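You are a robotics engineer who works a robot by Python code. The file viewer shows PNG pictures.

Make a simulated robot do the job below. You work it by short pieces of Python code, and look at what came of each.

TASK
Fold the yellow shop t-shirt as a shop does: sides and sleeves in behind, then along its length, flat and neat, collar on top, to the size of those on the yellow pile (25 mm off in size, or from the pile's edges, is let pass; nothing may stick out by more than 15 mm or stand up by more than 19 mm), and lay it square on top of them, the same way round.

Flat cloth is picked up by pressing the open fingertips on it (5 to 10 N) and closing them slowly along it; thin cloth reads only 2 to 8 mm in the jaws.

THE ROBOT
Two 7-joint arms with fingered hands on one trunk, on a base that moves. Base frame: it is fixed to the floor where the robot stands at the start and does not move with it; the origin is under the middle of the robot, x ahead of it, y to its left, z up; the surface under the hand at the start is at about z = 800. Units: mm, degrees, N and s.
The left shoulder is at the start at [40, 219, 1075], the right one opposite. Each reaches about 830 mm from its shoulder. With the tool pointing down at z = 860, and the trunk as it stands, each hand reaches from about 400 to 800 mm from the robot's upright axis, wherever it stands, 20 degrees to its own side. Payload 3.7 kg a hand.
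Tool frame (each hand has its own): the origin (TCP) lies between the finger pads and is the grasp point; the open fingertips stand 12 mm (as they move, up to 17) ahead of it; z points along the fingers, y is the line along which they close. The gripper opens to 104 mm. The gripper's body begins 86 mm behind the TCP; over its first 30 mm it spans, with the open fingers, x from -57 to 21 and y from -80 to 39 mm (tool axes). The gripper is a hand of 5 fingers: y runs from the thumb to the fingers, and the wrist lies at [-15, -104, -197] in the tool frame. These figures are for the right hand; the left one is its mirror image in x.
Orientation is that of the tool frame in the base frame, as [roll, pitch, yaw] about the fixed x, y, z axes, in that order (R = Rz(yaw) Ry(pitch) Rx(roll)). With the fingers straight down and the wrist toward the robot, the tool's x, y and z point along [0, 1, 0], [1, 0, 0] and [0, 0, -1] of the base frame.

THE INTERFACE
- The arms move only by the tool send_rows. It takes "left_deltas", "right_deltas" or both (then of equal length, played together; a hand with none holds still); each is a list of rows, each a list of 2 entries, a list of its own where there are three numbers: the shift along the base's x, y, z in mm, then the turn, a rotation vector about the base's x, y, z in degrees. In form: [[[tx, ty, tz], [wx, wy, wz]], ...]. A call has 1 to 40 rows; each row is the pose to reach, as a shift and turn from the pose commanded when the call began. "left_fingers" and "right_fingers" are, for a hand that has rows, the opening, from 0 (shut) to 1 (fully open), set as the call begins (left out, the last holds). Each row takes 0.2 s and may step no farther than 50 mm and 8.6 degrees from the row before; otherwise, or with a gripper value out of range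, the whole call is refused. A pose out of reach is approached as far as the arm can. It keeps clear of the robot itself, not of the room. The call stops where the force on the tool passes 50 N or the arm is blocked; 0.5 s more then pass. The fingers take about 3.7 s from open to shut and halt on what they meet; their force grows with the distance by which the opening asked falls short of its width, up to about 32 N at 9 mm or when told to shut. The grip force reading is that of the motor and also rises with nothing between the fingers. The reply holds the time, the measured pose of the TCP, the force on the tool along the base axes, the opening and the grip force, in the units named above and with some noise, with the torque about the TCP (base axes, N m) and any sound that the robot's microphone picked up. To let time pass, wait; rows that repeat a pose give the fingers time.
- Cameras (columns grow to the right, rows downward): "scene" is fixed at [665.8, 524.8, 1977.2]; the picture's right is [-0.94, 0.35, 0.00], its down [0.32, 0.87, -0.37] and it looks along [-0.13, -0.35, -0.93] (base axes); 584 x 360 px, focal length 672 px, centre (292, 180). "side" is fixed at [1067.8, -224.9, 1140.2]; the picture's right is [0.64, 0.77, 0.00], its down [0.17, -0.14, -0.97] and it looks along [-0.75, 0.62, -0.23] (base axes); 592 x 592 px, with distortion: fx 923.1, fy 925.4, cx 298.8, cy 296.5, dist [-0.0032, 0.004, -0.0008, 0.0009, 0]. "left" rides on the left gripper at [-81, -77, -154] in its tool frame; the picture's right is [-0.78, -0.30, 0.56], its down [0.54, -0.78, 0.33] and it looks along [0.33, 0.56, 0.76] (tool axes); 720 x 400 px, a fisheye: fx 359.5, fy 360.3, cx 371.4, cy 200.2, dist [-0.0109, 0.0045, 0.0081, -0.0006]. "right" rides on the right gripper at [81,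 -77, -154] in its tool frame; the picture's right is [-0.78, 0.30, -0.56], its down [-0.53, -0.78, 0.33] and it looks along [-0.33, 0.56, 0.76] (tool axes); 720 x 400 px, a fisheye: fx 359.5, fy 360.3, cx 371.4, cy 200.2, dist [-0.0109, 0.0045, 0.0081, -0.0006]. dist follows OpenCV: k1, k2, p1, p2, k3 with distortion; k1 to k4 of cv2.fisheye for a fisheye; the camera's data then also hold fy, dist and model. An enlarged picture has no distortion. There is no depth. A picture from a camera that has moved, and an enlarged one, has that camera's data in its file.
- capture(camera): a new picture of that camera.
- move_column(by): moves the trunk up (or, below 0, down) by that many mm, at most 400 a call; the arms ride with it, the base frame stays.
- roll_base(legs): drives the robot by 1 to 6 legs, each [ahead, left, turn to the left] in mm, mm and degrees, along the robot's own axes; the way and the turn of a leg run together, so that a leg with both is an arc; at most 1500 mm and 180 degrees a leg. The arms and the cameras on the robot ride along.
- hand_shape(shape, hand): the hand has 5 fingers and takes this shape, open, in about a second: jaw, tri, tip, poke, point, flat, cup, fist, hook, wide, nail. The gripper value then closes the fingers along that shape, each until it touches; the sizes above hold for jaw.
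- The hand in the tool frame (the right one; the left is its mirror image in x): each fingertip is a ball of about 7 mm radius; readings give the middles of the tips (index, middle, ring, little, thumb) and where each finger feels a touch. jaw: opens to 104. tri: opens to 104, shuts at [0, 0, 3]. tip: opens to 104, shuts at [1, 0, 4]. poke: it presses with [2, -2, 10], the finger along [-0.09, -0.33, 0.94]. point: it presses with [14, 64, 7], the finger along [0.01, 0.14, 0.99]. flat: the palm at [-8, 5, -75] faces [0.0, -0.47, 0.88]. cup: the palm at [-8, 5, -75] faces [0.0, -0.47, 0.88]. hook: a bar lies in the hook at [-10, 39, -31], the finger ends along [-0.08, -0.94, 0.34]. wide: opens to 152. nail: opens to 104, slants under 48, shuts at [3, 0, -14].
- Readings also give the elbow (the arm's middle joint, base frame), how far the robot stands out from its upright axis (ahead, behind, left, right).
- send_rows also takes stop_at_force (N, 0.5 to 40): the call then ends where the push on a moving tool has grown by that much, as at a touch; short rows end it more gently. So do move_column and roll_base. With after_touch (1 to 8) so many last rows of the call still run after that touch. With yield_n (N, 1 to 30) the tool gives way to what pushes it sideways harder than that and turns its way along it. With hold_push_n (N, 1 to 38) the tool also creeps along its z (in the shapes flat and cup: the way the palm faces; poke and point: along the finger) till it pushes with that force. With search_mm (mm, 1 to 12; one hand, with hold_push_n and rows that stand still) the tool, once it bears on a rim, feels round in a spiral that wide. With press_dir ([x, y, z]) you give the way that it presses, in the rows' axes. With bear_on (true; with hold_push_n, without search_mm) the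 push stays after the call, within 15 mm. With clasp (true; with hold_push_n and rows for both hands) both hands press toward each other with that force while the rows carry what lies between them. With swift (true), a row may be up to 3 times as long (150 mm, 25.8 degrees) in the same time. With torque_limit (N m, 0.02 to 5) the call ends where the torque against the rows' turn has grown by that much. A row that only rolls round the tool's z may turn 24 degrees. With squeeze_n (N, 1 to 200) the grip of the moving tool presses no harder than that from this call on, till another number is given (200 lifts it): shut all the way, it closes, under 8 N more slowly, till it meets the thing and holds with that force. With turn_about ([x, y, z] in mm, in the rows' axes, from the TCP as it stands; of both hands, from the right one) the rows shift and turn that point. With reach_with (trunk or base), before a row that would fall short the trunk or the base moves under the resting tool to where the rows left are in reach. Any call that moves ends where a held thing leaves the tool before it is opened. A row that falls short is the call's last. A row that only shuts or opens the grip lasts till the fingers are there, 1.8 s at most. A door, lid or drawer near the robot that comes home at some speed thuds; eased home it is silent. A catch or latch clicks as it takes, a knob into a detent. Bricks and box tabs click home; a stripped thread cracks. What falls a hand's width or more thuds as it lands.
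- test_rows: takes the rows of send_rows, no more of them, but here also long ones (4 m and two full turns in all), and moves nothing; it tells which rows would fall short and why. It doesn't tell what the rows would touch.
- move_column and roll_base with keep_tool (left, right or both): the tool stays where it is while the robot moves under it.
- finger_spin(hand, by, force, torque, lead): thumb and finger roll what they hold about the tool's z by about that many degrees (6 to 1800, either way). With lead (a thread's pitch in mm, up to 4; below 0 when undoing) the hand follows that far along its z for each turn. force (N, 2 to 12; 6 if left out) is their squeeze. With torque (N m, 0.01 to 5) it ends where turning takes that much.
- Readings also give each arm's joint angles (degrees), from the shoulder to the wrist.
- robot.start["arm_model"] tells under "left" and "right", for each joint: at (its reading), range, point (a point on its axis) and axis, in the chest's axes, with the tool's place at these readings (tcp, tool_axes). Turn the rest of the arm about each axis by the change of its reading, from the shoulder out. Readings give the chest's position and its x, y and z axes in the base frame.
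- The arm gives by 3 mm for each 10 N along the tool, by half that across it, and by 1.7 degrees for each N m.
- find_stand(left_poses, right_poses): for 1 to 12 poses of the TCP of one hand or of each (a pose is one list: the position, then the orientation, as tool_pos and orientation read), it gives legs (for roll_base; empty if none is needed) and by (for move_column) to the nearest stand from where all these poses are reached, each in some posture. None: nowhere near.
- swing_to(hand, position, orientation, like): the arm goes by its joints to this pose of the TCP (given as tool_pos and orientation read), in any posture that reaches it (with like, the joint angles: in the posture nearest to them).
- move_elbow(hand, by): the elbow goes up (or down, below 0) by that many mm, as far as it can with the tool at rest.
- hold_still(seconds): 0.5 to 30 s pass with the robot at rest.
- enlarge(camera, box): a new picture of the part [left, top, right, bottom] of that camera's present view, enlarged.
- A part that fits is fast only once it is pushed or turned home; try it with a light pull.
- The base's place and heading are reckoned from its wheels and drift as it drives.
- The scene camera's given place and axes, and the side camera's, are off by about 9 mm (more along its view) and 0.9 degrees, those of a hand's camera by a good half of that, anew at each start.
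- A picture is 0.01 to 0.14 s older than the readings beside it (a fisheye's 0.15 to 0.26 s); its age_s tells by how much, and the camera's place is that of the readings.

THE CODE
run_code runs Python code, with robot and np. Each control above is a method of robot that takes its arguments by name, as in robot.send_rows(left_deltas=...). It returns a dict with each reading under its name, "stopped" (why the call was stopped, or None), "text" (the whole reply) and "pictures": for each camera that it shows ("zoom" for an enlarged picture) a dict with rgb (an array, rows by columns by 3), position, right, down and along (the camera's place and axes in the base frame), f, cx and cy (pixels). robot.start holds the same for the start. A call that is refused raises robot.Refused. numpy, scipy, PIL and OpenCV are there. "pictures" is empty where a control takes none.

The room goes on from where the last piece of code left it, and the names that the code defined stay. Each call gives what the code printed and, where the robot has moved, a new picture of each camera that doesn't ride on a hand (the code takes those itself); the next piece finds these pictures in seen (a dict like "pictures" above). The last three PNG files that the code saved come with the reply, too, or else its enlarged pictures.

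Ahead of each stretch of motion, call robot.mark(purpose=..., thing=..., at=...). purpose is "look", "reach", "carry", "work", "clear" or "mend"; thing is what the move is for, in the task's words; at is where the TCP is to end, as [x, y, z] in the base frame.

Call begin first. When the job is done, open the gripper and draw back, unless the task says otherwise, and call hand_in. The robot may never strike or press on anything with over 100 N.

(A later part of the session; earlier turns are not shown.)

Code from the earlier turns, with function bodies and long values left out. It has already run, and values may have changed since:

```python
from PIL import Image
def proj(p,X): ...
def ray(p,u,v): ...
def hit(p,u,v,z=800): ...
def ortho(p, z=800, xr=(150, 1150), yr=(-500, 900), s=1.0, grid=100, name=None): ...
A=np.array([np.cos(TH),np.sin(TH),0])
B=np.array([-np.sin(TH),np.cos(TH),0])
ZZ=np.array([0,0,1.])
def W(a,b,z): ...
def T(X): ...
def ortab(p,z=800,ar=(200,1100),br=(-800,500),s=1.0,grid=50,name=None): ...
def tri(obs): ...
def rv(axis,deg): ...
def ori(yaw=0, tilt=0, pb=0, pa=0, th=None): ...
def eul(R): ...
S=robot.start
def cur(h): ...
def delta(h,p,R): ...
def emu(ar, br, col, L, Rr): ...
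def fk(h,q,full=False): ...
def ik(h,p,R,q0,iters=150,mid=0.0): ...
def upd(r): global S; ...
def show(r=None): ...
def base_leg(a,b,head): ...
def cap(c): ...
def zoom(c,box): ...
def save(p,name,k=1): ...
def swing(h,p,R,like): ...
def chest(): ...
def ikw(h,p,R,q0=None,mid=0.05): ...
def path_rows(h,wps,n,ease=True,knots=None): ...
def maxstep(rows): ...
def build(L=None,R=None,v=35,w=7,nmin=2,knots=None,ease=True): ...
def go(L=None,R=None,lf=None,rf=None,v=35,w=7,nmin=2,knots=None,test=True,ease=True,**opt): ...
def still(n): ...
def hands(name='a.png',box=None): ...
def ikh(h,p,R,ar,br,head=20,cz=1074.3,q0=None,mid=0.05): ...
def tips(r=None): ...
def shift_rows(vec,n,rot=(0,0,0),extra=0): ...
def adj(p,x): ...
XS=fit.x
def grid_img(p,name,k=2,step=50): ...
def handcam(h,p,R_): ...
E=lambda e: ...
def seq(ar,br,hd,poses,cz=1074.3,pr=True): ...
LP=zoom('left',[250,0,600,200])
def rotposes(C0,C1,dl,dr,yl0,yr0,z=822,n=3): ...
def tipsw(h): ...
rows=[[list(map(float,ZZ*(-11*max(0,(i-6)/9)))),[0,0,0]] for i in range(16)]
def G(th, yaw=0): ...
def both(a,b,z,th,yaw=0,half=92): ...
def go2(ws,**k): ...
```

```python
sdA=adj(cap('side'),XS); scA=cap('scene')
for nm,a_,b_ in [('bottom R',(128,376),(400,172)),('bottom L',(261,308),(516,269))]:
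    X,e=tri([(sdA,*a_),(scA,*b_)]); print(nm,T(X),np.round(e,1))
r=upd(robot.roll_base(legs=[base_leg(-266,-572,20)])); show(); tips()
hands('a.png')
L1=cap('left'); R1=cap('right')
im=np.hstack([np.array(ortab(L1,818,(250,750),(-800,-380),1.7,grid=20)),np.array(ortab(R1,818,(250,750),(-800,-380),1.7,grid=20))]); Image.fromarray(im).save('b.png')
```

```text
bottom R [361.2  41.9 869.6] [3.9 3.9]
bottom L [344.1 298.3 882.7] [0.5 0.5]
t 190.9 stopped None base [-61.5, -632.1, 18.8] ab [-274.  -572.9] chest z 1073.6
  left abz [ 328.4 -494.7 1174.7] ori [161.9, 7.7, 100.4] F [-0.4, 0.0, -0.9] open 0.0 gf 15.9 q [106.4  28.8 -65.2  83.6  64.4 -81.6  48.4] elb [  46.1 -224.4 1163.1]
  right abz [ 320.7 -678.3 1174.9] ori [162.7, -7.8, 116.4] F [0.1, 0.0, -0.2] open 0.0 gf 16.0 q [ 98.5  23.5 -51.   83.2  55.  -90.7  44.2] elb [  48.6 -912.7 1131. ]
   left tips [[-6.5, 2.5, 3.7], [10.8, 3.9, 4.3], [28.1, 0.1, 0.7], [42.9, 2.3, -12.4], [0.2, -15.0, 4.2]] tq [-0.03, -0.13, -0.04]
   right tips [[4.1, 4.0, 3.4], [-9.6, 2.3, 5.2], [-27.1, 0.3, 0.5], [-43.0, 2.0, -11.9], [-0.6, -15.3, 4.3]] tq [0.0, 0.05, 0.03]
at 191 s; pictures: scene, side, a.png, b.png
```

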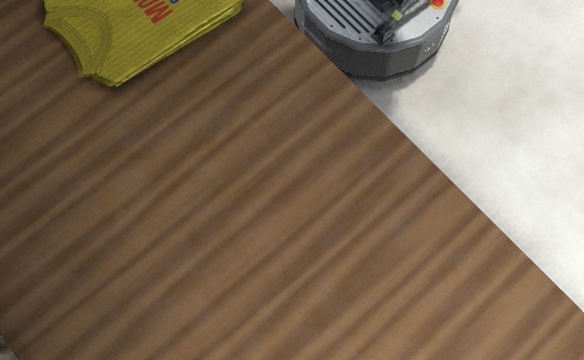

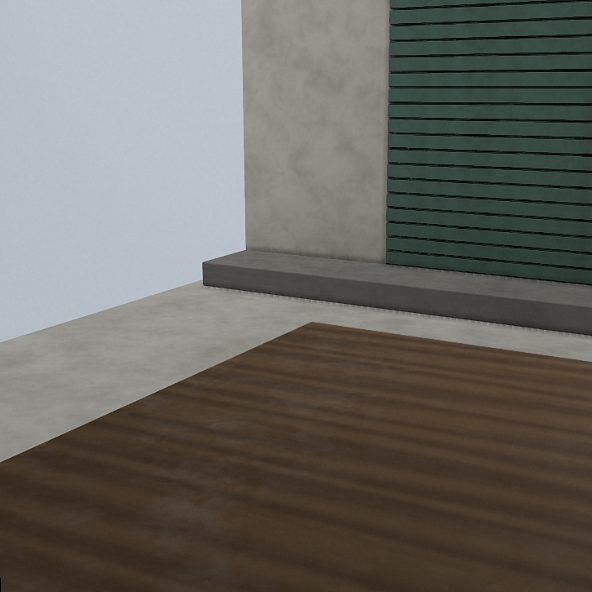

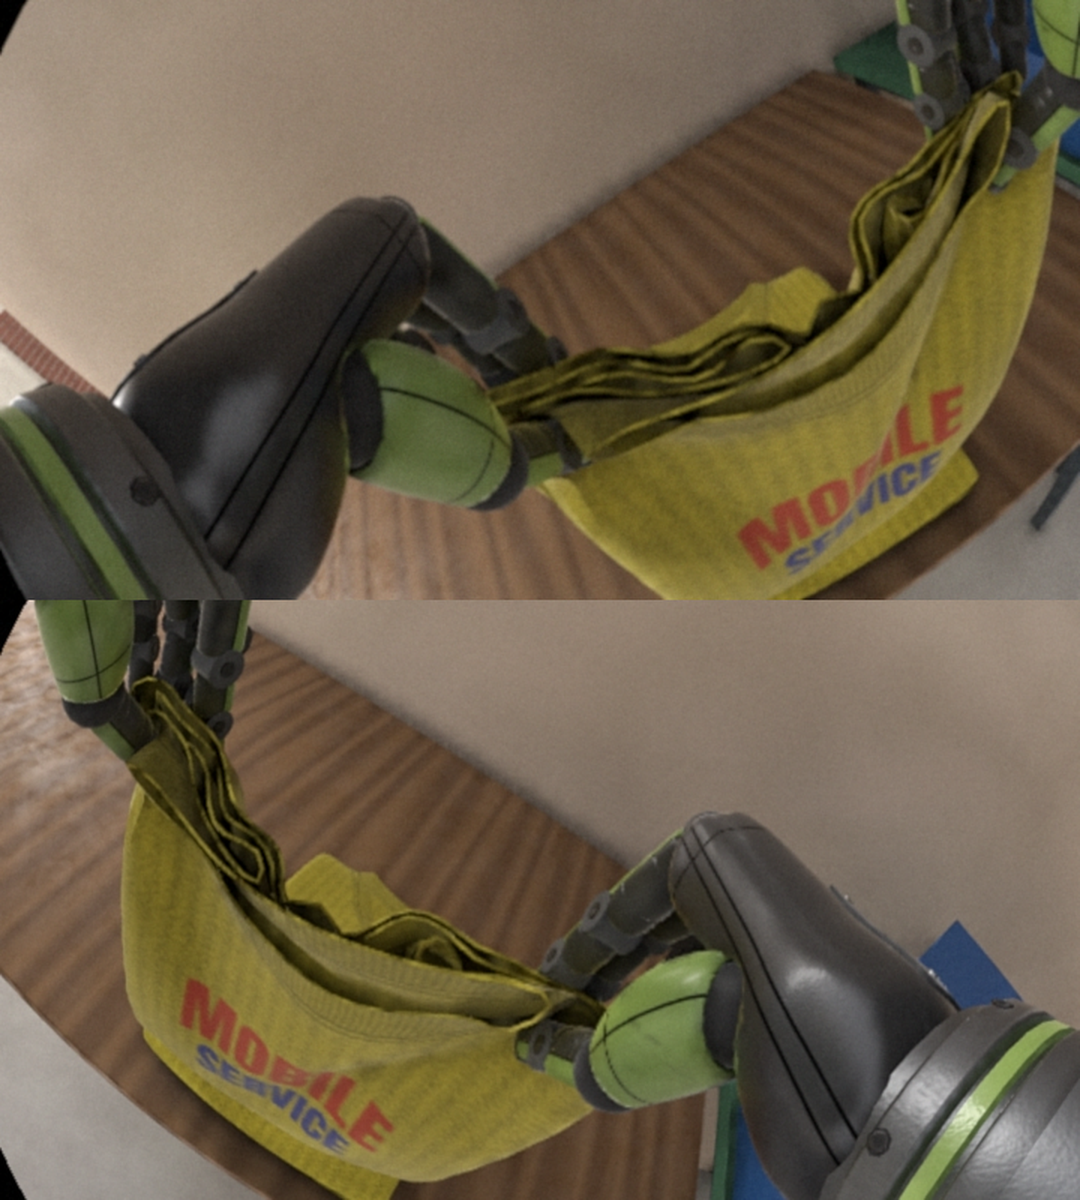

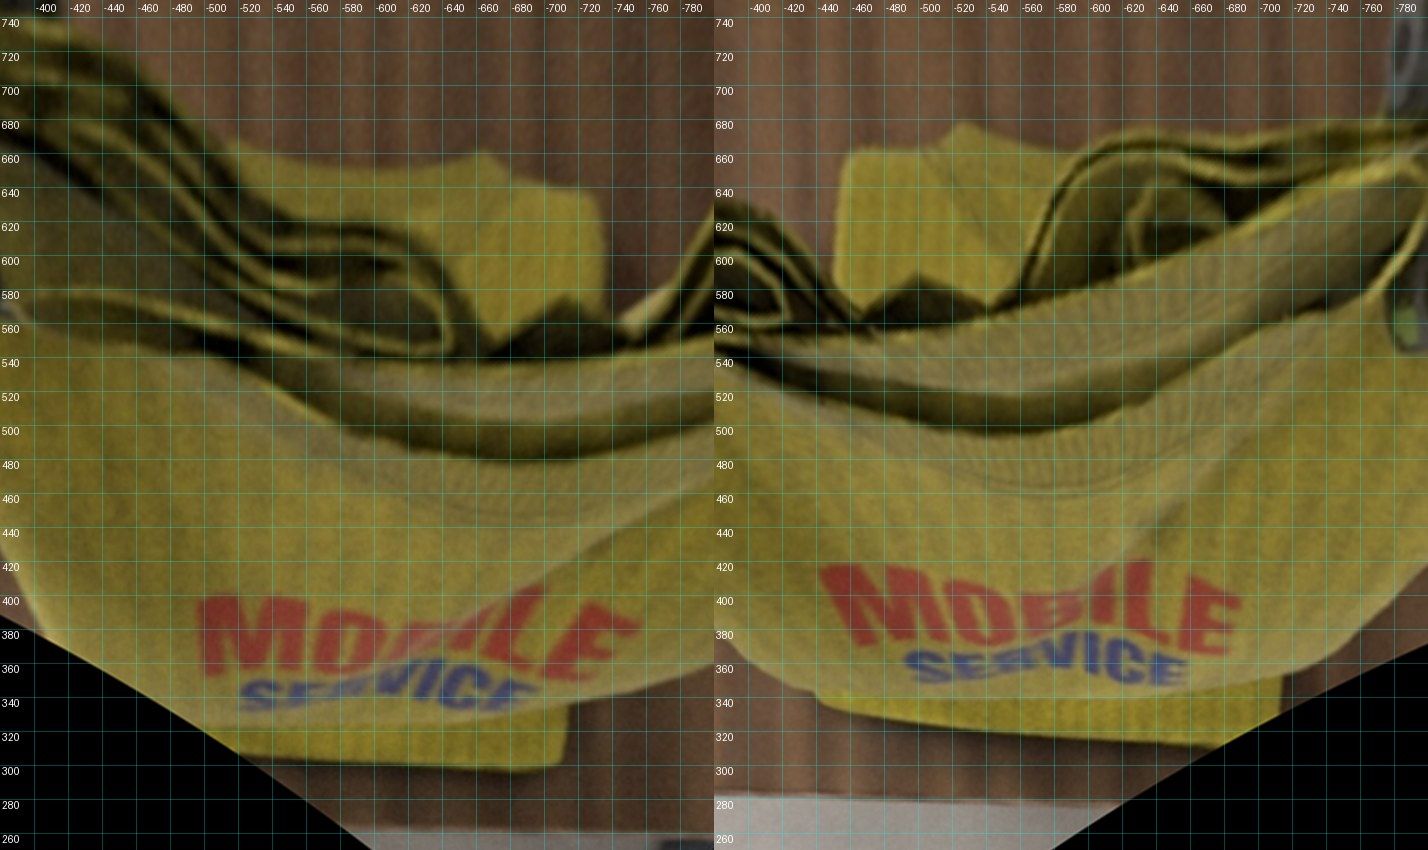

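```python
import inspect
show()
print({k:v for k,v in S.items() if k not in ('pictures','text')})
```

```text
t 190.9 stopped None base [-61.5, -632.1, 18.8] ab [-274.  -572.9] chest z 1073.6
  left abz [ 328.4 -494.7 1174.7] ori [161.9, 7.7, 100.4] F [-0.4, 0.0, -0.9] open 0.0 gf 15.9 q [106.4  28.8 -65.2  83.6  64.4 -81.6  48.4] elb [  46.1 -224.4 1163.1]
  right abz [ 320.7 -678.3 1174.9] ori [162.7, -7.8, 116.4] F [0.1, 0.0, -0.2] open 0.0 gf 16.0 q [ 98.5  23.5 -51.   83.2  55.  -90.7  44.2] elb [  48.6 -912.7 1131. ]
{'stopped': None, 'clock': 190.9, 'left_tool_pos': [477.8, -352.5, 1174.7], 'left_orientation': [161.9, 7.7, 100.4], 'left_ft_force': [-0.4, 0.0, -0.9], 'left_torque': [-0.03, -0.13, -0.04], 'left_opening': 0.0, 'left_gripper_force': 15.9, 'left_shape': 'jaw', 'left_fingertips': [[-6.5, 2.5, 3.7], [10.8, 3.9, 4.3], [28.1, 0.1, 0.7], [42.9, 2.3, -12.4], [0.2, -15.0, 4.2]], 'left_joint angles': [106.4, 28.8, -65.2, 83.6, 64.4, -81.6, 48.4], 'left_elbow': [120.1, -195.1, 1163.1], 'right_tool_pos': [533.4, -527.7, 1174.9], 'right_orientation': [162.7, -7.8, 116.4], 'right_ft_force': [0.1, 0.0, -0.2], 'right_torque': [0.0, 0.05, 0.03], 'right_opening': 0.0, 'right_gripper_force': 16.0, 'right_shape': 'jaw', 'right_fingertips': [[4.1, 4.0, 3.4], [-9.6, 2.3, 5.2], [-27.1, 0.3, 0.5], [-43.0, 2.0, -11.9], [-0.6, -15.3, 4.3]], 'right_joint angles': [98.5, 23.5, -51.0, 83.2, 55.0, -90.7, 44.2], 'right_elbow': [357.8, -841.0, 1131.0], 'trunk travel left (down, up)': [-311.0, 160.0], 'robot x, y, heading': [-61.5, -632.1, 18.8], 'stands out': [640.0, 390.0, 430.0, 410.0], 'chest position': [-59.9, -631.8, 1073.6], 'chest axes': [[0.948, 0.3181, -0.0027], [-0.3181, 0.948, 0.0003], [0.0027, 0.0006, 1.0]]}
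at 191 s; pictures: none, as the robot has not moved
```

```python
hands('a.png')
p=cap('scene'); save(p,'b.png',2)
pl=cap('left'); pr=cap('right')
im=np.hstack([np.array(ortab(q,818,(220,760),(-820,-360),1.3)) for q in (pl,pr)]); Image.fromarray(im).save('c.png')
```

```text
at 191 s; pictures: a.png, b.png, c.png
```

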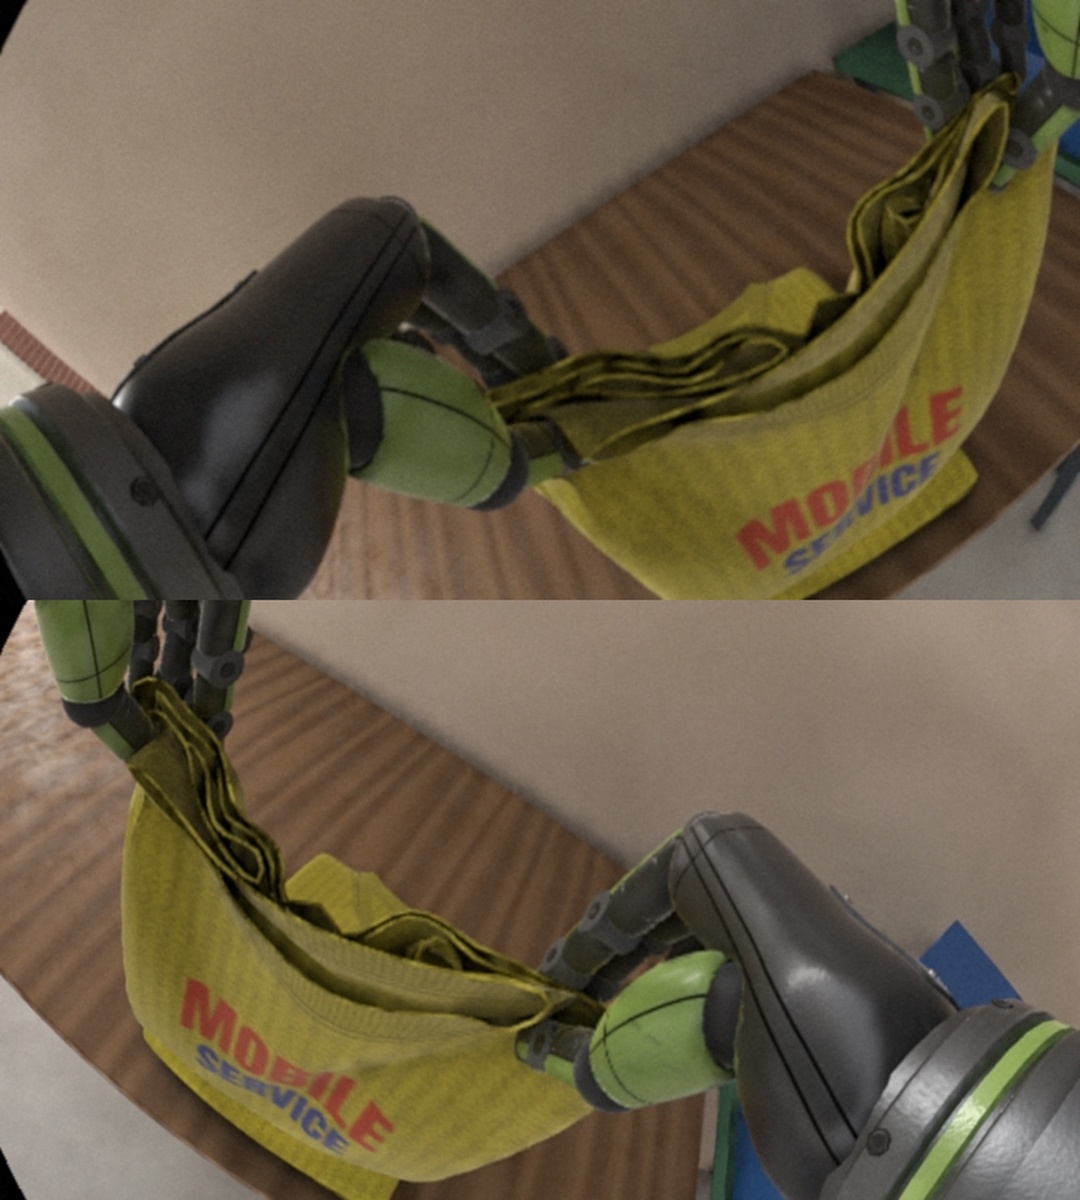

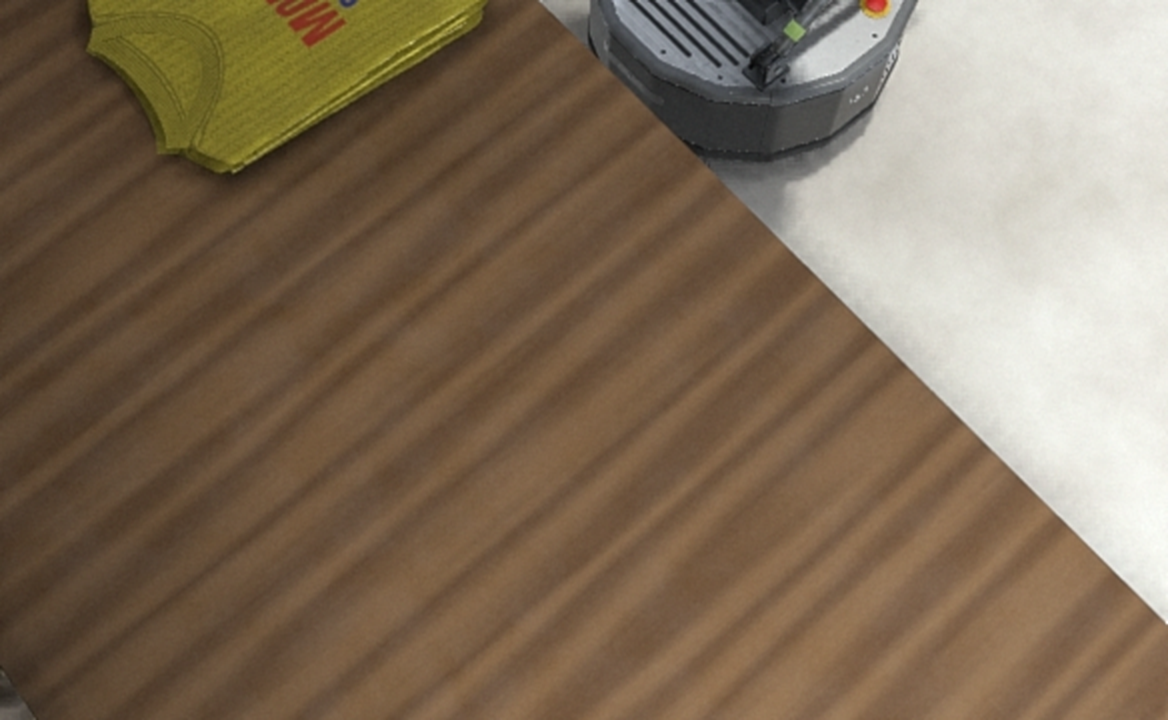

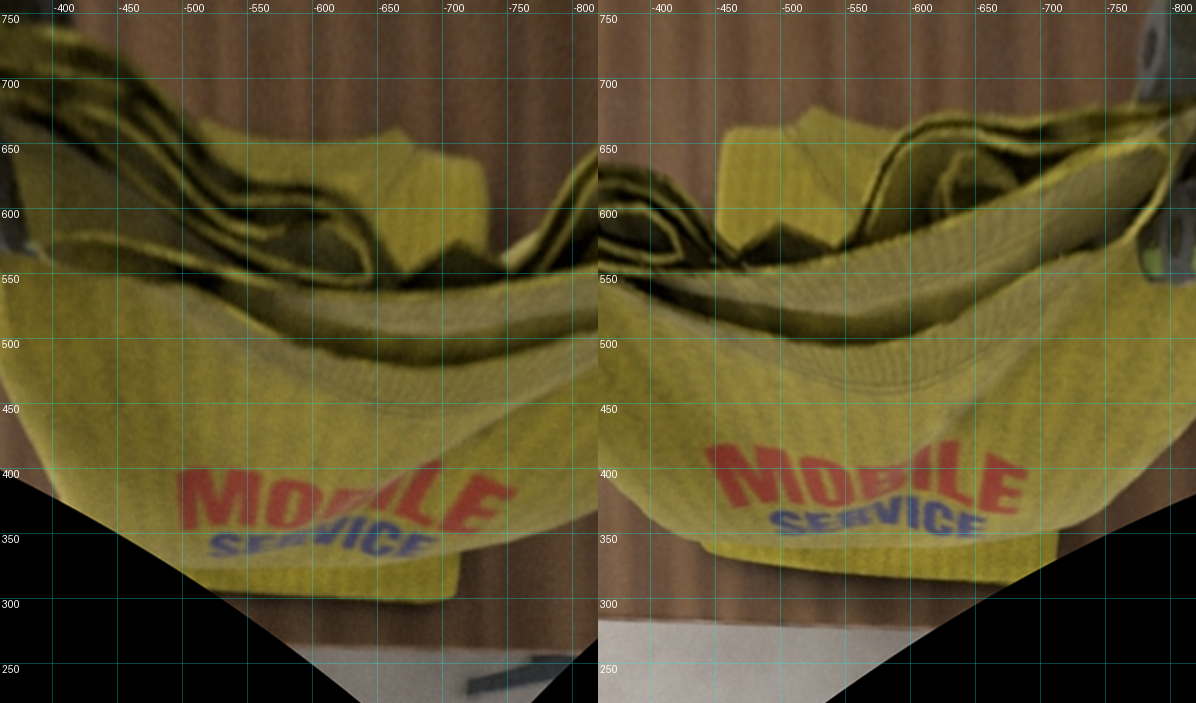

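```python
print('leg foot',T(hit(pl,691,349,0)))
for u,v in [(470,335),(470,399),(490,345),(615,236),(638,214),(660,265)]:
    print((u,v),[T(hit(pr,u,v,z)).round() for z in (0,400,800)])
for u,v in [(557,42),(597,16),(597,62),(719,118),(665,5)]:
    print('L',(u,v),[T(hit(pl,u,v,z)).round() for z in (0,400,800)])
print([ (j['range']) for j in robot.start['arm_model']['right']['joints']] if 'joints' in robot.start['arm_model']['right'] else robot.start['arm_model']['right'])
```

```text
leg foot [  286.4 -1034.4     0. ]
(470, 335) [array([ 1327., -1805.,     0.]), array([  981., -1445.,   400.]), array([  635., -1085.,   800.])]
(470, 399) [array([  939., -1835.,     0.]), array([  711., -1466.,   400.]), array([  484., -1097.,   800.])]
(490, 345) [array([ 1328., -1969.,     0.]), array([  981., -1559.,   400.]), array([  635., -1149.,   800.])]
(615, 236) [array([ 4611., -5184.,     0.]), array([ 3261., -3791.,   400.]), array([ 1911., -2399.,   800.])]
(638, 214) [array([ 7861., -8428.,     0.]), array([ 5518., -6044.,   400.]), array([ 3174., -3660.,   800.])]
(660, 265) [array([ 5600., -7981.,    -0.]), array([ 3948., -5733.,   400.]), array([ 2296., -3486.,   800.])]
L (557, 42) [array([ 2299., -2054.,     0.]), array([ 1656., -1590.,   400.]), array([ 1013., -1126.,   800.])]
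L (597, 16) [array([ 2308., -2556.,     0.]), array([ 1663., -1938.,   400.]), array([ 1017., -1320.,   800.])]
L (597, 62) [array([ 1829., -2003.,     0.]), array([ 1330., -1555.,   400.]), array([  831., -1106.,   800.])]
L (719, 118) [array([  909., -2031.,     0.]), array([  691., -1574.,   400.]), array([  474., -1117.,   800.])]
L (665, 5) [array([ 1921., -3020.,     0.]), array([ 1394., -2260.,   400.]), array([  866., -1501.,   800.])]
{'at': [96.17, 14.15, -66.16, 73.05, -123.4, 94.77, -128.67], 'range': [[-66.0, 170.0], [-23.0, 147.0], [-147.0, 147.0], [2.0, 144.0], [-164.0, 164.0], [-115.0, 115.0], [-172.0, 172.0]], 'point': [[38.4, -152.6, 0.4], [38.4, -221.1, 0.2], [130.2, -244.4, 10.2], [347.8, -281.0, 42.1], [407.5, -218.1, 82.9], [497.4, -63.5, 170.4], [530.6, -63.9, 126.6]], 'axis': [[0.0, -1.0, -0.0018], [0.1089, 0.0018, -0.9941], [0.9639, -0.2446, 0.1051], [-0.1978, -0.3936, 0.8978], [0.4515, 0.7763, 0.4398], [-0.6175, 0.6277, -0.474], [0.6043, -0.0071, -0.7967]], 'slides': [False, False, False, False, False, False, False], 'tcp': [602.5, -50.0, -26.5], 'tool_axes': [[0.0072, 1.0, -0.0035], [1.0, -0.0072, 0.0032], [0.0032, -0.0035, -1.0]]}
at 191 s; pictures: none, as the robot has not moved
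```

```python
robot.mark(purpose='carry',thing='yellow shop t-shirt',at=[float(x) for x in S['right_tool_pos']])
leg=base_leg(48,-583,18.8); print(leg)
r=upd(robot.roll_base(legs=[leg],keep_tool='both')); show(); print(r['text'][:400])
hands('a.png')
pl=cap('left'); pr=cap('right')
im=np.hstack([np.array(ortab(q,818,(220,760),(-820,-360),1.3)) for q in (pl,pr)]); Image.fromarray(im).save('c.png')
```

```text
[322.121979051111, -3.309245248978548, 0.0]
t 198.2 stopped None base [246.1, -532.5, 18.9] ab [  49.1 -584.6] chest z 1073.6
  left abz [ 324.7 -492.  1174.6] ori [161.8, 7.8, 100.5] F [-0.1, -0.1, -1.2] open 0.0 gf 16.3 q [ 124.2   38.4  -48.2  134.5   98.  -110.2   94. ] elb [ 298.  -184.  1230.1]
  right abz [ 318.6 -675.2 1175.2] ori [162.8, -7.8, 116.9] F [0.4, 0.4, -0.2] open 0.0 gf 15.8 q [ 121.4   33.   -44.8  133.4   97.1 -115.1   96.5] elb [ 302.8 -968.8 1229.1]
clock: 198.2
left_tool_pos: [473.4, -351.3, 1174.6]
left_orientation: [161.8, 7.8, 100.5]
left_ft_force: [-0.1, -0.1, -1.2]
left_torque: [-0.03, -0.12, -0.02]
left_opening: 0.0
left_gripper_force: 16.3
left_shape: jaw
left_fingertips: [[-6.5, 2.5, 3.7], [10.8, 3.9, 4.3], [28.1, 0.1, 0.7], [42.9, 2.3, -12.4], [0.2, -15.0, 4.2]]
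left_joint angles: [124.2, 38.4, -48.2, 134.5, 98.0, -110.2, 94.0]
left
at 199 s; pictures: scene, side, a.png, c.png
```

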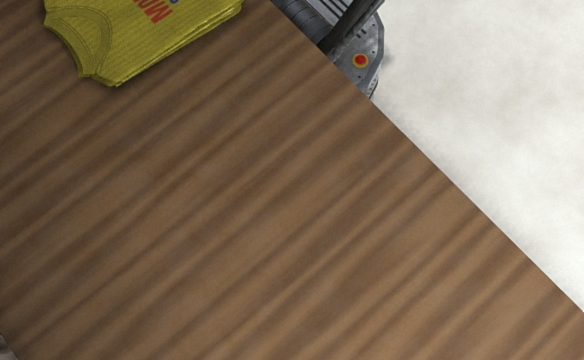

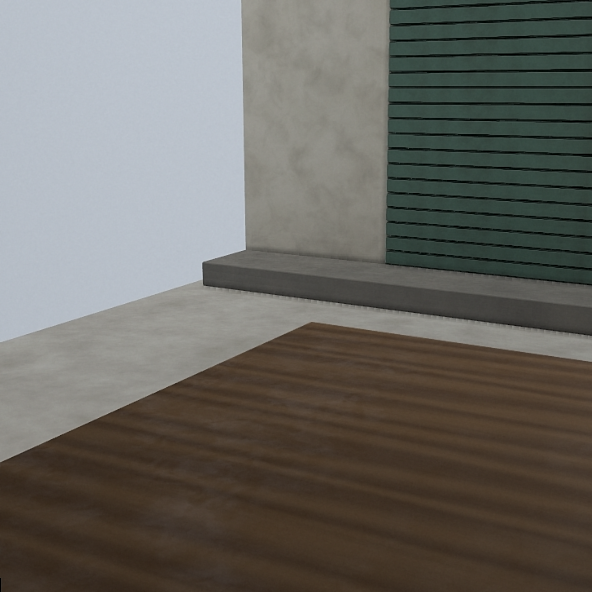

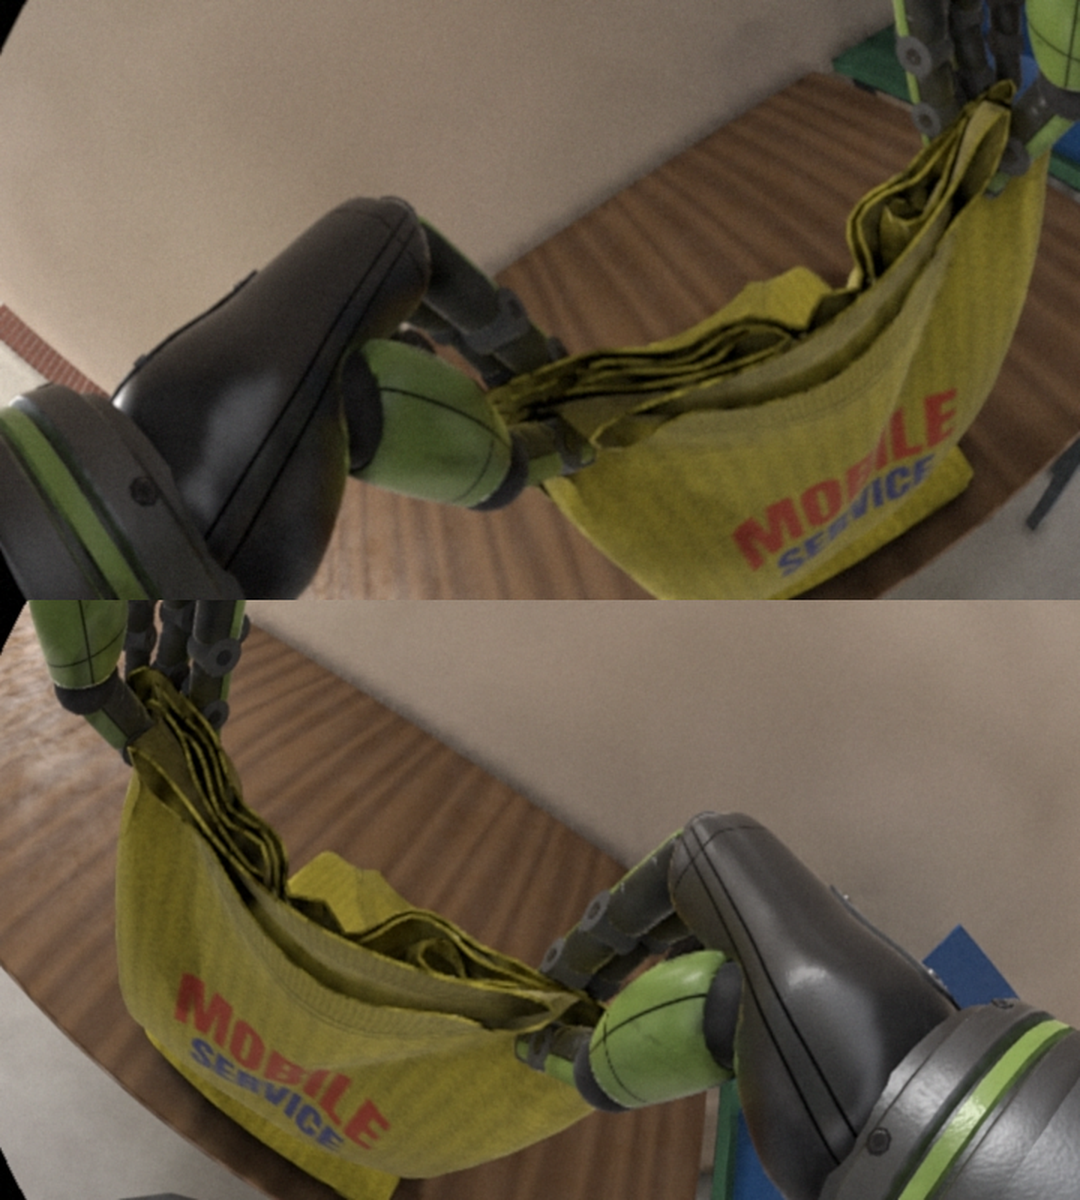

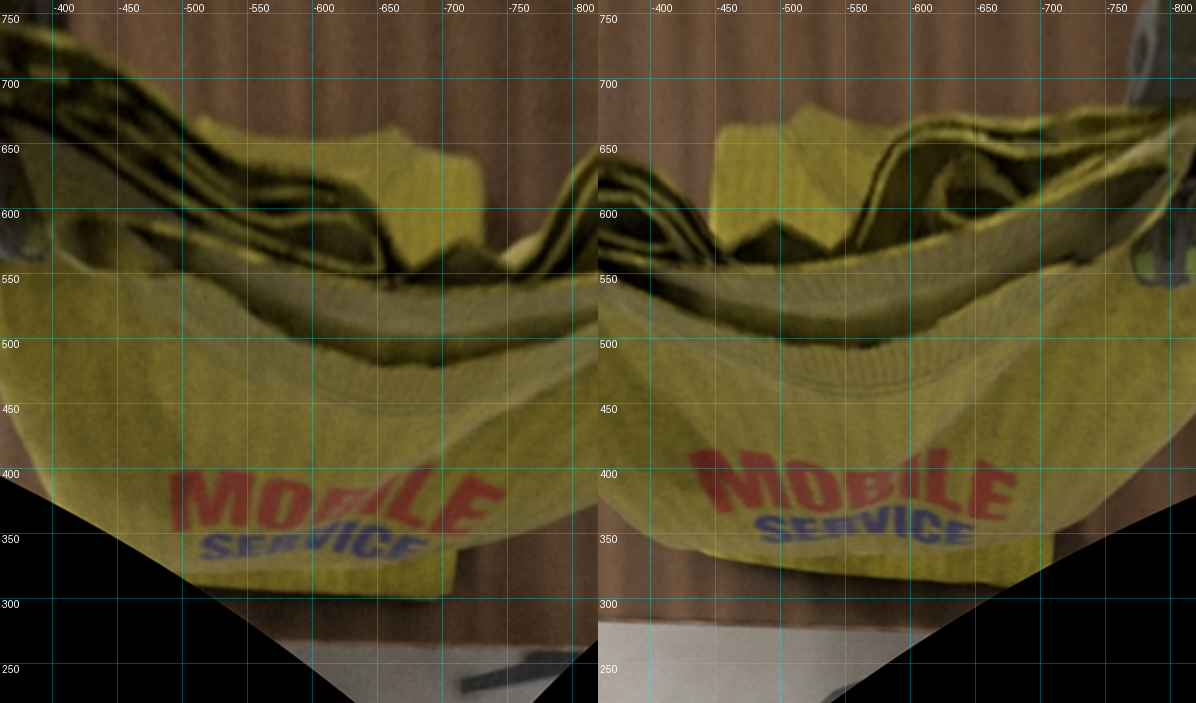

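```python
zl=zoom('left',[380,160,720,400]); zr=zoom('right',[23,160,363,400])
print(zl['rgb'].shape,zr['rgb'].shape, T(zl['position']),T(zr['position']))
save(zl,'a.png',1.5); save(zr,'b.png',1.5)
```

```text
(720, 720, 3) (720, 720, 3) [ 193.9 -535.2 1307.2] [ 192.  -626.9 1309.3]
at 199 s; pictures: a.png, b.png
```

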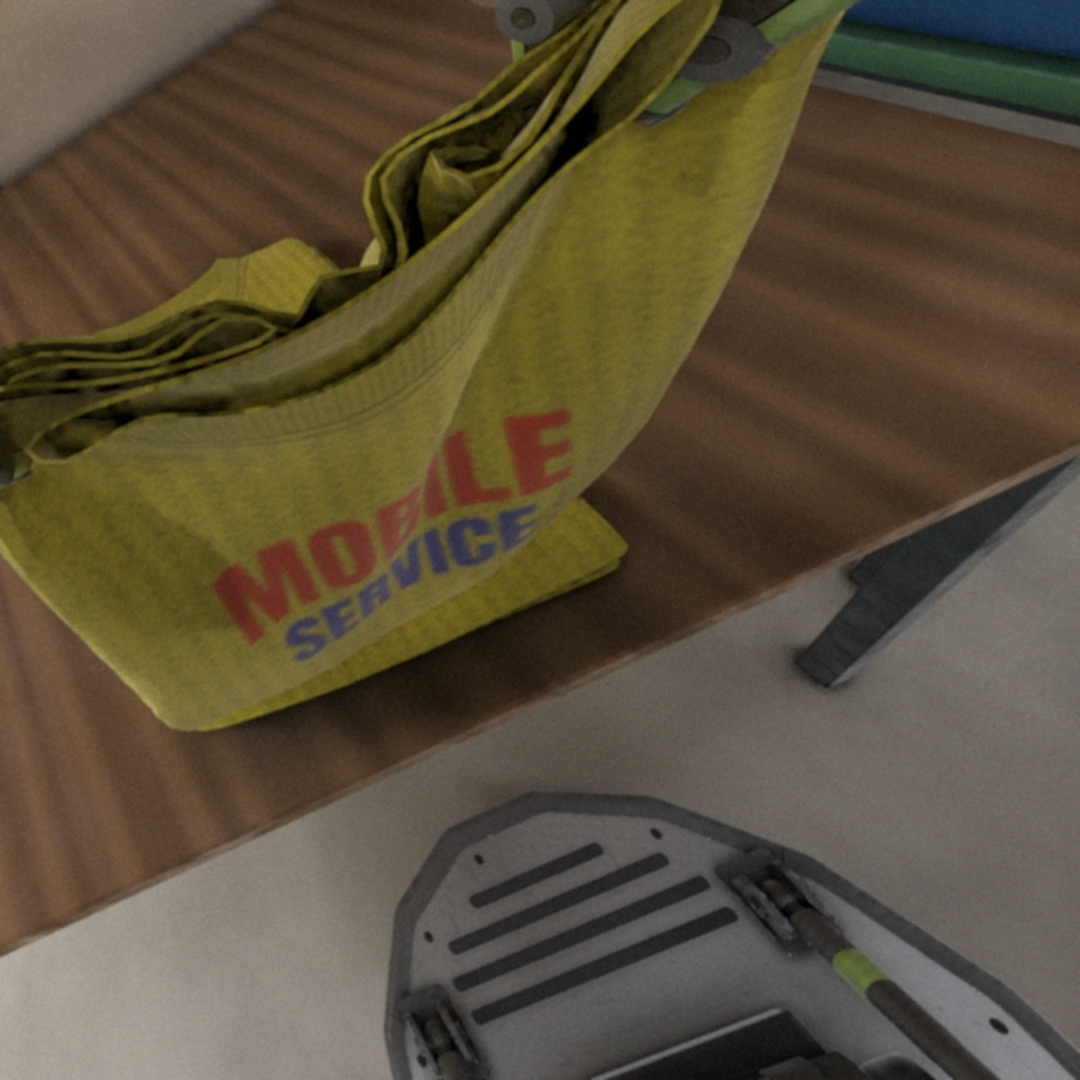

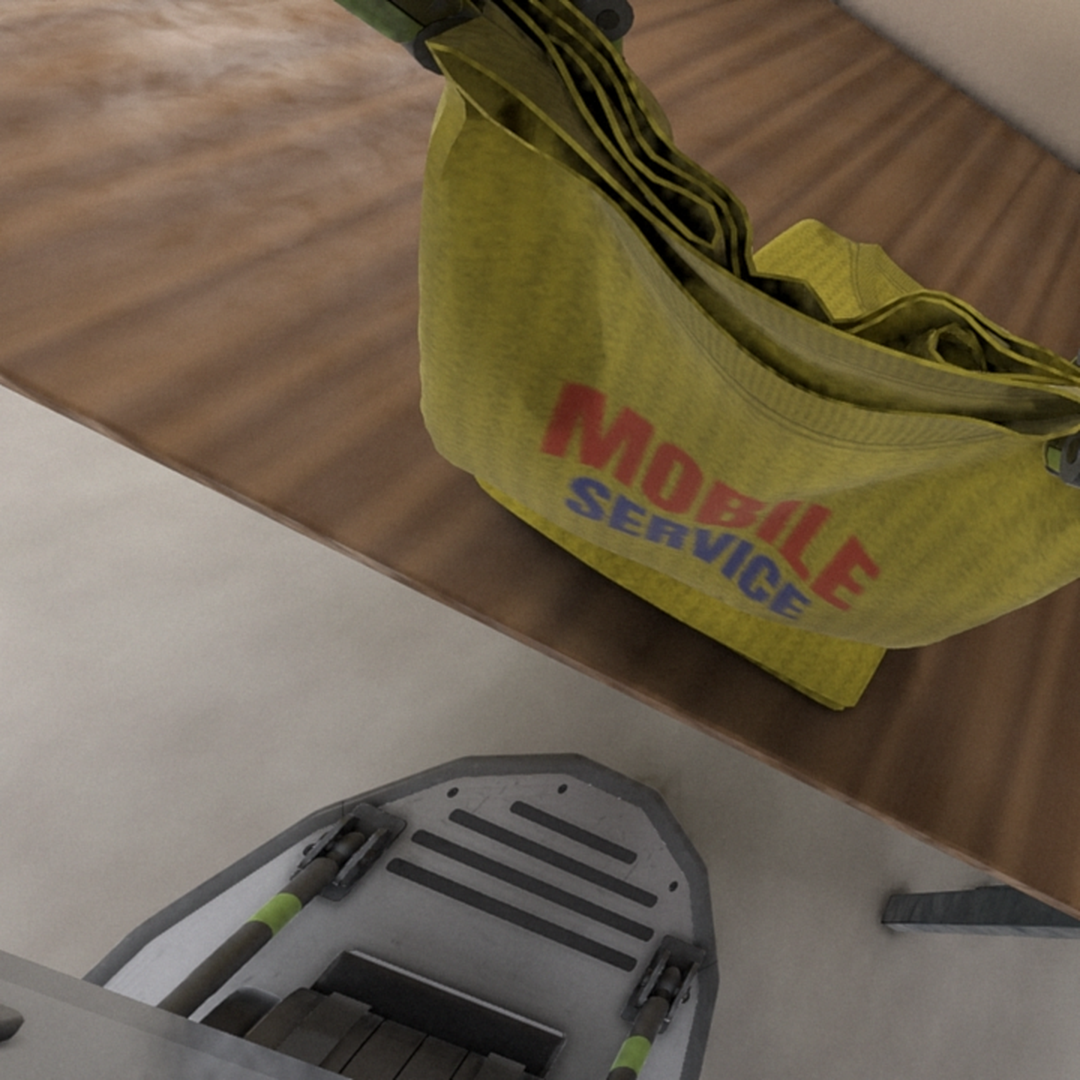

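```python
k=1.5
for nm,a_,b_ in [('M tl',(211,585),(563,383)),('M bl',(249,645),(540,450)),('E tr',(570,408),(882,568)),('E br',(573,477),(846,612)),('S bottom',(303,661),(577,515)),('e br',(531,538),(795,620)),('pile near R',(629,549),(856,705)),('pile collar?',(218,259),(878,246))]:
    X,e=tri([(zl,a_[0]/k,a_[1]/k),(zr,b_[0]/k,b_[1]/k)]); print(nm,T(X).round(1),np.round(e,1))
for nm,q,pts in [('L',zl,[(629,549),(617,568),(500,617),(350,683),(215,728),(583,499),(0,952),(540,698),(1079,449)]),('R',zr,[(856,705),(885,650),(700,630),(560,545),(478,482),(0,380),(540,650),(1079,922)])]:
    print(nm,[ (T(hit(q,u/k,v/k,818))[:2].round().tolist()) for u,v in pts[:-3]], 'edge',[ (T(hit(q,u/k,v/k,800))[:2].round().tolist()) for u,v in pts[-3:]])
for nm,q,pts in [('L',zl,[(160,718),(190,730),(300,690),(450,600),(583,495),(640,425)]),('R',zr,[(425,420),(440,455),(560,530),(700,595),(870,645),(930,645)])]:
    print(nm,'bottom z=880',[ (T(hit(q,u/k,v/k,880))[:2].round().tolist()) for u,v in pts])
```

```text
M tl [ 317.2 -508.7 1015.6] [3.7 3.7]
M bl [ 307.1 -506.2  968.4] [4.7 4.7]
E tr [ 303.3 -658.4 1031. ] [3.7 3.7]
E br [ 300.8 -658.9  977.6] [4. 4.]
S bottom [ 309.6 -521.1  906.1] [5. 5.]
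e br [ 303.4 -642.5  928.4] [4.7 4.7]
pile near R [ 310.1 -708.9  812.3] [5.5 5.5]
pile collar? [ 383.1 -586.4 1112.6] [2.4 2.4]
L [[303.0, -706.0], [298.0, -693.0], [303.0, -627.0], [308.0, -534.0], [319.0, -448.0], [334.0, -711.0]] edge [[274.0, -257.0], [268.0, -616.0], [262.0, -892.0]]
R [[314.0, -709.0], [349.0, -711.0], [315.0, -601.0], [324.0, -504.0], [335.0, -443.0]] edge [[290.0, -239.0], [279.0, -532.0], [265.0, -905.0]]
L bottom z=880 [[320.0, -432.0], [308.0, -445.0], [301.0, -510.0], [305.0, -602.0], [318.0, -690.0], [333.0, -739.0]]
R bottom z=880 [[332.0, -423.0], [320.0, -443.0], [313.0, -514.0], [314.0, -593.0], [328.0, -691.0], [342.0, -725.0]]
at 199 s; pictures: none, as the robot has not moved
```

```python
hf=94; yw=-1.5
def trows(ws,**k):
    b_=[both(*w_) for w_ in ws]; kw=build([x[0] for x in b_],[x[1] for x in b_],**k); t=robot.test_rows(**kw); return len(kw['left_deltas']),t['text'][:700]
for th in (45,52,60):
    print(th,trows([(301,-590,1118,th,yw,hf)],v=18))
a0=306; L=293; z0=826
path=[(301,-590,1118,50,yw,hf)]
for h,th in [(278,52),(250,55),(200,60),(150,70),(100,82),(60,94),(36,100)]:
    x=(L-h)+0.45*(np.sqrt(L*L-h*h)-(L-h)); path.append((a0+x,-590,z0+h,th,yw,hf))
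print(np.round(path)); print(trows(path,v=30))
for w_ in path:
    Lp,Rp=both(*w_)
    print([ (np.round(q).astype(int).tolist(),round(float(e),1),T(el).round().tolist()) for q,e,er,el in (ikw('left',*Lp),ikw('right',*Rp))])
```

```text
45 (5, 'left hand would fall short: row 5 (row 5: joint 4 at its end (1 is at the shoulder); short by 10.0 mm and 0.0 degrees; the last pose is in reach with the trunk moved by -50.0 mm; with reach_with the robot looks for a place from which the rows are in reach)\nright hand would fall short: row 5 (row 5: joint 4 at its end (1 is at the shoulder); short by 11.0 mm and 0.0 degrees; the last pose is in reach with the trunk moved by -50.0 mm; with reach_with the robot looks for a place from which the rows are in reach)\nleft fingertips at the last pose, as now bent (base frame): [[461.0, -367.0, 1116.0], [459.0, -351.0, 1114.0], [451.0, -335.0, 1113.0], [446.0, -319.0, 1124.0], [444.0, -365.0, 1110.0]]')
52 (5, 'every row is in reach\nleft fingertips at the last pose, as now bent (base frame): [[461.0, -368.0, 1115.0], [459.0, -351.0, 1113.0], [451.0, -335.0, 1113.0], [447.0, -319.0, 1123.0], [443.0, -366.0, 1111.0]]\nright fingertips at the last pose, as now bent (base frame): [[515.0, -536.0, 1115.0], [520.0, -549.0, 1112.0], [525.0, -565.0, 1113.0], [532.0, -582.0, 1123.0], [500.0, -547.0, 1111.0]]')
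60 (5, 'every row is in reach\nleft fingertips at the last pose, as now bent (base frame): [[461.0, -368.0, 1115.0], [458.0, -351.0, 1112.0], [450.0, -335.0, 1112.0], [448.0, -318.0, 1123.0], [442.0, -366.0, 1113.0]]\nright fingertips at the last pose, as now bent (base frame): [[515.0, -536.0, 1115.0], [519.0, -549.0, 1111.0], [524.0, -566.0, 1112.0], [533.0, -581.0, 1122.0], [499.0, -547.0, 1113.0]]')
[[ 301. -590. 1118.   50.   -2.   94.]
 [ 356. -590. 1104.   52.   -2.   94.]
 [ 398. -590. 1076.   55.   -2.   94.]
 [ 454. -590. 1026.   60.   -2.   94.]
 [ 498. -590.  976.   70.   -2.   94.]
 [ 536. -590.  926.   82.   -2.   94.]
 [ 563. -590.  886.   94.   -2.   94.]
 [ 578. -590.  862.  100.   -2.   94.]]
(27, 'every row is in reach\nleft fingertips at the last pose, as now bent (base frame): [[719.0, -274.0, 858.0], [714.0, -258.0, 854.0], [707.0, -242.0, 856.0], [710.0, -223.0, 862.0], [703.0, -271.0, 868.0]]\nright fingertips at the last pose, as now bent (base frame): [[773.0, -442.0, 857.0], [775.0, -456.0, 855.0], [781.0, -472.0, 856.0], [795.0, -486.0, 862.0], [760.0, -452.0, 868.0]]')
[([139, 47, -70, 142, 106, -91, 99], 2.3, [238.0, -153.0, 1255.0]), ([138, 45, -67, 142, 106, -94, 101], 2.5, [229.0, -1019.0, 1255.0])]
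[([131, 48, -75, 139, 95, -89, 92], 0.0, [260.0, -147.0, 1227.0]), ([132, 47, -76, 139, 95, -89, 94], 0.0, [243.0, -1027.0, 1232.0])]
[([123, 48, -79, 135, 87, -86, 87], 0.0, [279.0, -147.0, 1201.0]), ([124, 47, -80, 135, 88, -86, 89], 0.0, [264.0, -1028.0, 1206.0])]
[([110, 47, -82, 128, 79, -82, 80], 0.0, [306.0, -151.0, 1157.0]), ([111, 46, -82, 128, 79, -83, 83], 0.0, [293.0, -1023.0, 1161.0])]
[([101, 44, -82, 114, 80, -80, 71], 0.0, [330.0, -167.0, 1123.0]), ([101, 42, -82, 115, 79, -81, 73], 0.0, [318.0, -1009.0, 1123.0])]
[([94, 38, -83, 97, 85, -81, 60], 0.0, [354.0, -195.0, 1094.0]), ([94, 36, -83, 98, 84, -81, 62], 0.0, [342.0, -983.0, 1093.0])]
[([89, 30, -84, 77, 92, -84, 48], 0.0, [376.0, -234.0, 1074.0]), ([89, 29, -83, 78, 91, -84, 51], 0.0, [364.0, -946.0, 1072.0])]
[([87, 24, -84, 64, 94, -87, 41], 0.0, [388.0, -263.0, 1060.0]), ([86, 23, -83, 65, 93, -87, 44], 0.0, [376.0, -918.0, 1058.0])]
at 199 s; pictures: scene, side
```

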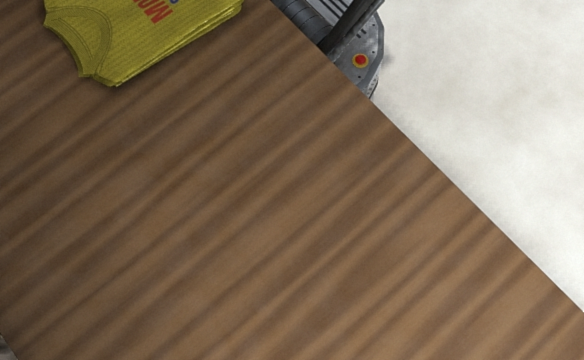

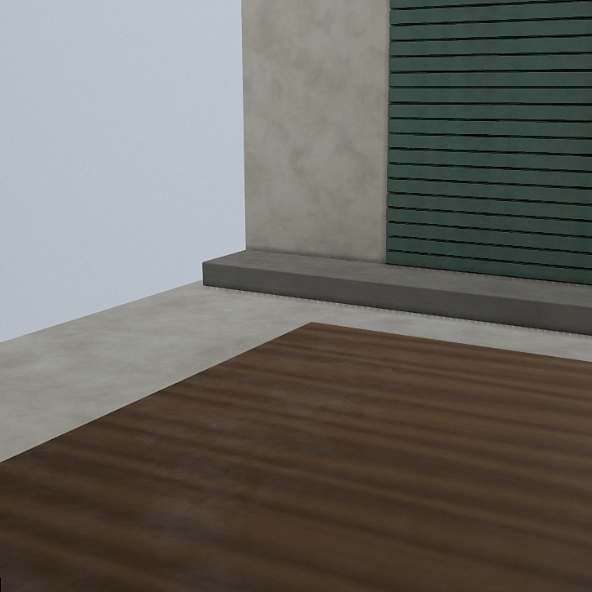

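```python
z1=zoom('left',[520,0,720,200]); z2=zoom('right',[420,100,720,400])
Image.fromarray(np.hstack([z1['rgb'],z2['rgb']])).save('a.png')
for P in [(240,-1060,1230),(300,-1060,1160),(240,-1120,1230)]:
    print(proj(z1,W(*P)),proj(z2,W(*P)))
```

```text
[16144.  -8863.5] [894.3 954.1]
[2294.3 -714.1] [504.9 706.3]
[ 35532.1 -20417.4] [974.  997.9]
at 199 s; pictures: a.png
```

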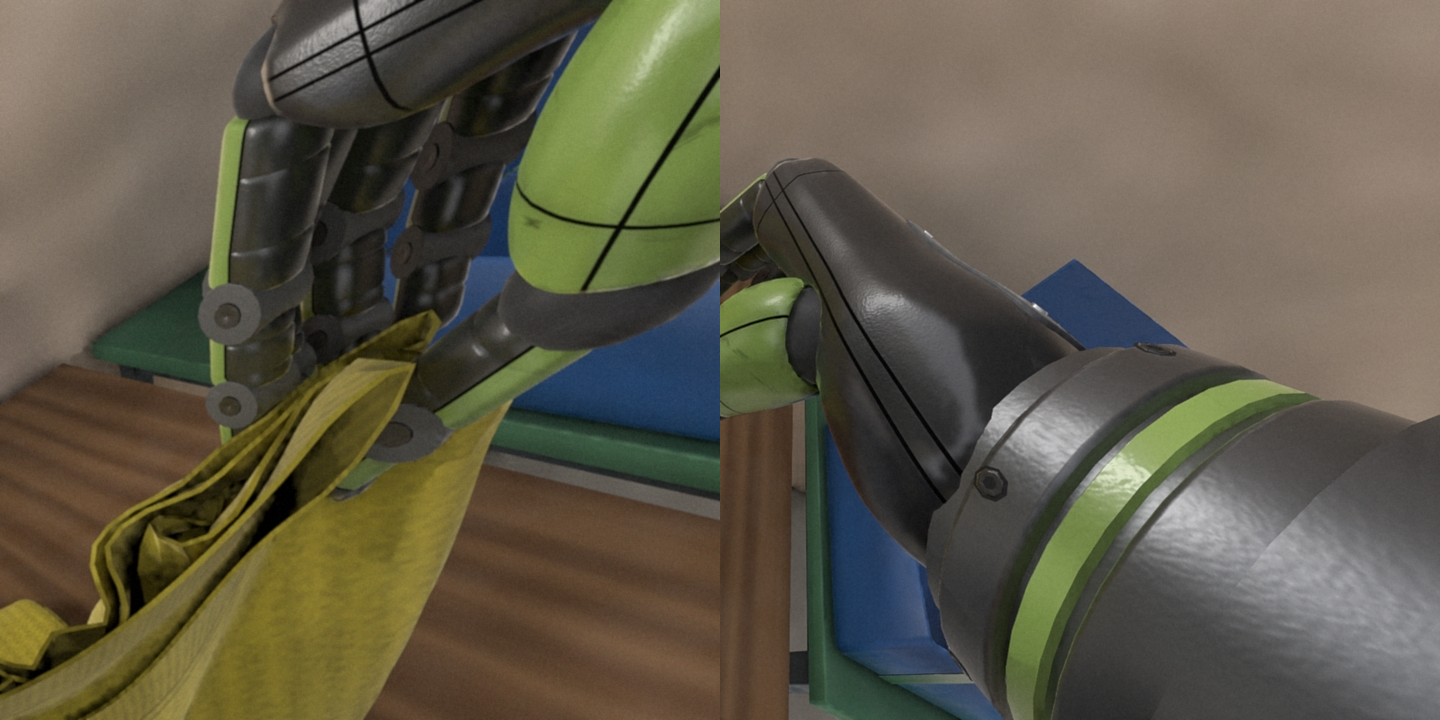

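```python
for nm,u,v in [('bench corner',90,703),('bench edge',87,400),('blue base corner',115,650),('blue base near',160,673),('blue',240,673),('blue top front?',205,565)]:
    print(nm,[T(hit(z2,u,v,z)).round() for z in (750,800,900)])
d=T(ray(z2,355,260)); o=T(z2['position']); print(d,[ (o+d*(b-o[1])/d[1]).round() for b in (-1150,-1300,-1500)])
d=T(ray(z1,545,45)); o=T(z1['position']); print(d,[ (o+d*(b-o[1])/d[1]).round() for b in (-1150,-1300,-1500)])
d=T(ray(z1,490,258)); o=T(z1['position']); print(d,[ (o+d*(b-o[1])/d[1]).round() for b in (-1150,-1300,-1500)])
z3=zoom('right',[480,250,720,400]); z4=zoom('left',[600,0,720,260])
Image.fromarray(np.hstack([z3['rgb'],z4['rgb']])).save('a.png')
```

```text
bench corner [array([  318., -1145.,   750.]), array([  307., -1099.,   800.]), array([  284., -1006.,   900.])]
bench edge [array([  730., -1161.,   750.]), array([  682., -1114.,   800.]), array([  585., -1018.,   900.])]
blue base corner [array([  378., -1189.,   750.]), array([  362., -1139.,   800.]), array([  328., -1039.,   900.])]
blue base near [array([  377., -1266.,   750.]), array([  361., -1209.,   800.]), array([  328., -1094.,   900.])]
blue [array([  422., -1429.,   750.]), array([  401., -1357.,   800.]), array([  360., -1214.,   900.])]
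blue top front? [array([  547., -1402.,   750.]), array([  515., -1333.,   800.]), array([  452., -1194.,   900.])]
[ 0.7 -0.7 -0.1] [array([  707., -1150.,  1219.]), array([  854., -1300.,  1193.]), array([ 1051., -1500.,  1158.])]
[ 0.5 -0.8 -0.3] [array([  582., -1150.,  1064.]), array([  677., -1300.,  1005.]), array([  803., -1500.,   926.])]
[ 0.5 -0.7 -0.5] [array([  581., -1150.,   924.]), array([  676., -1300.,   830.]), array([  802., -1500.,   706.])]
at 199 s; pictures: a.png
```

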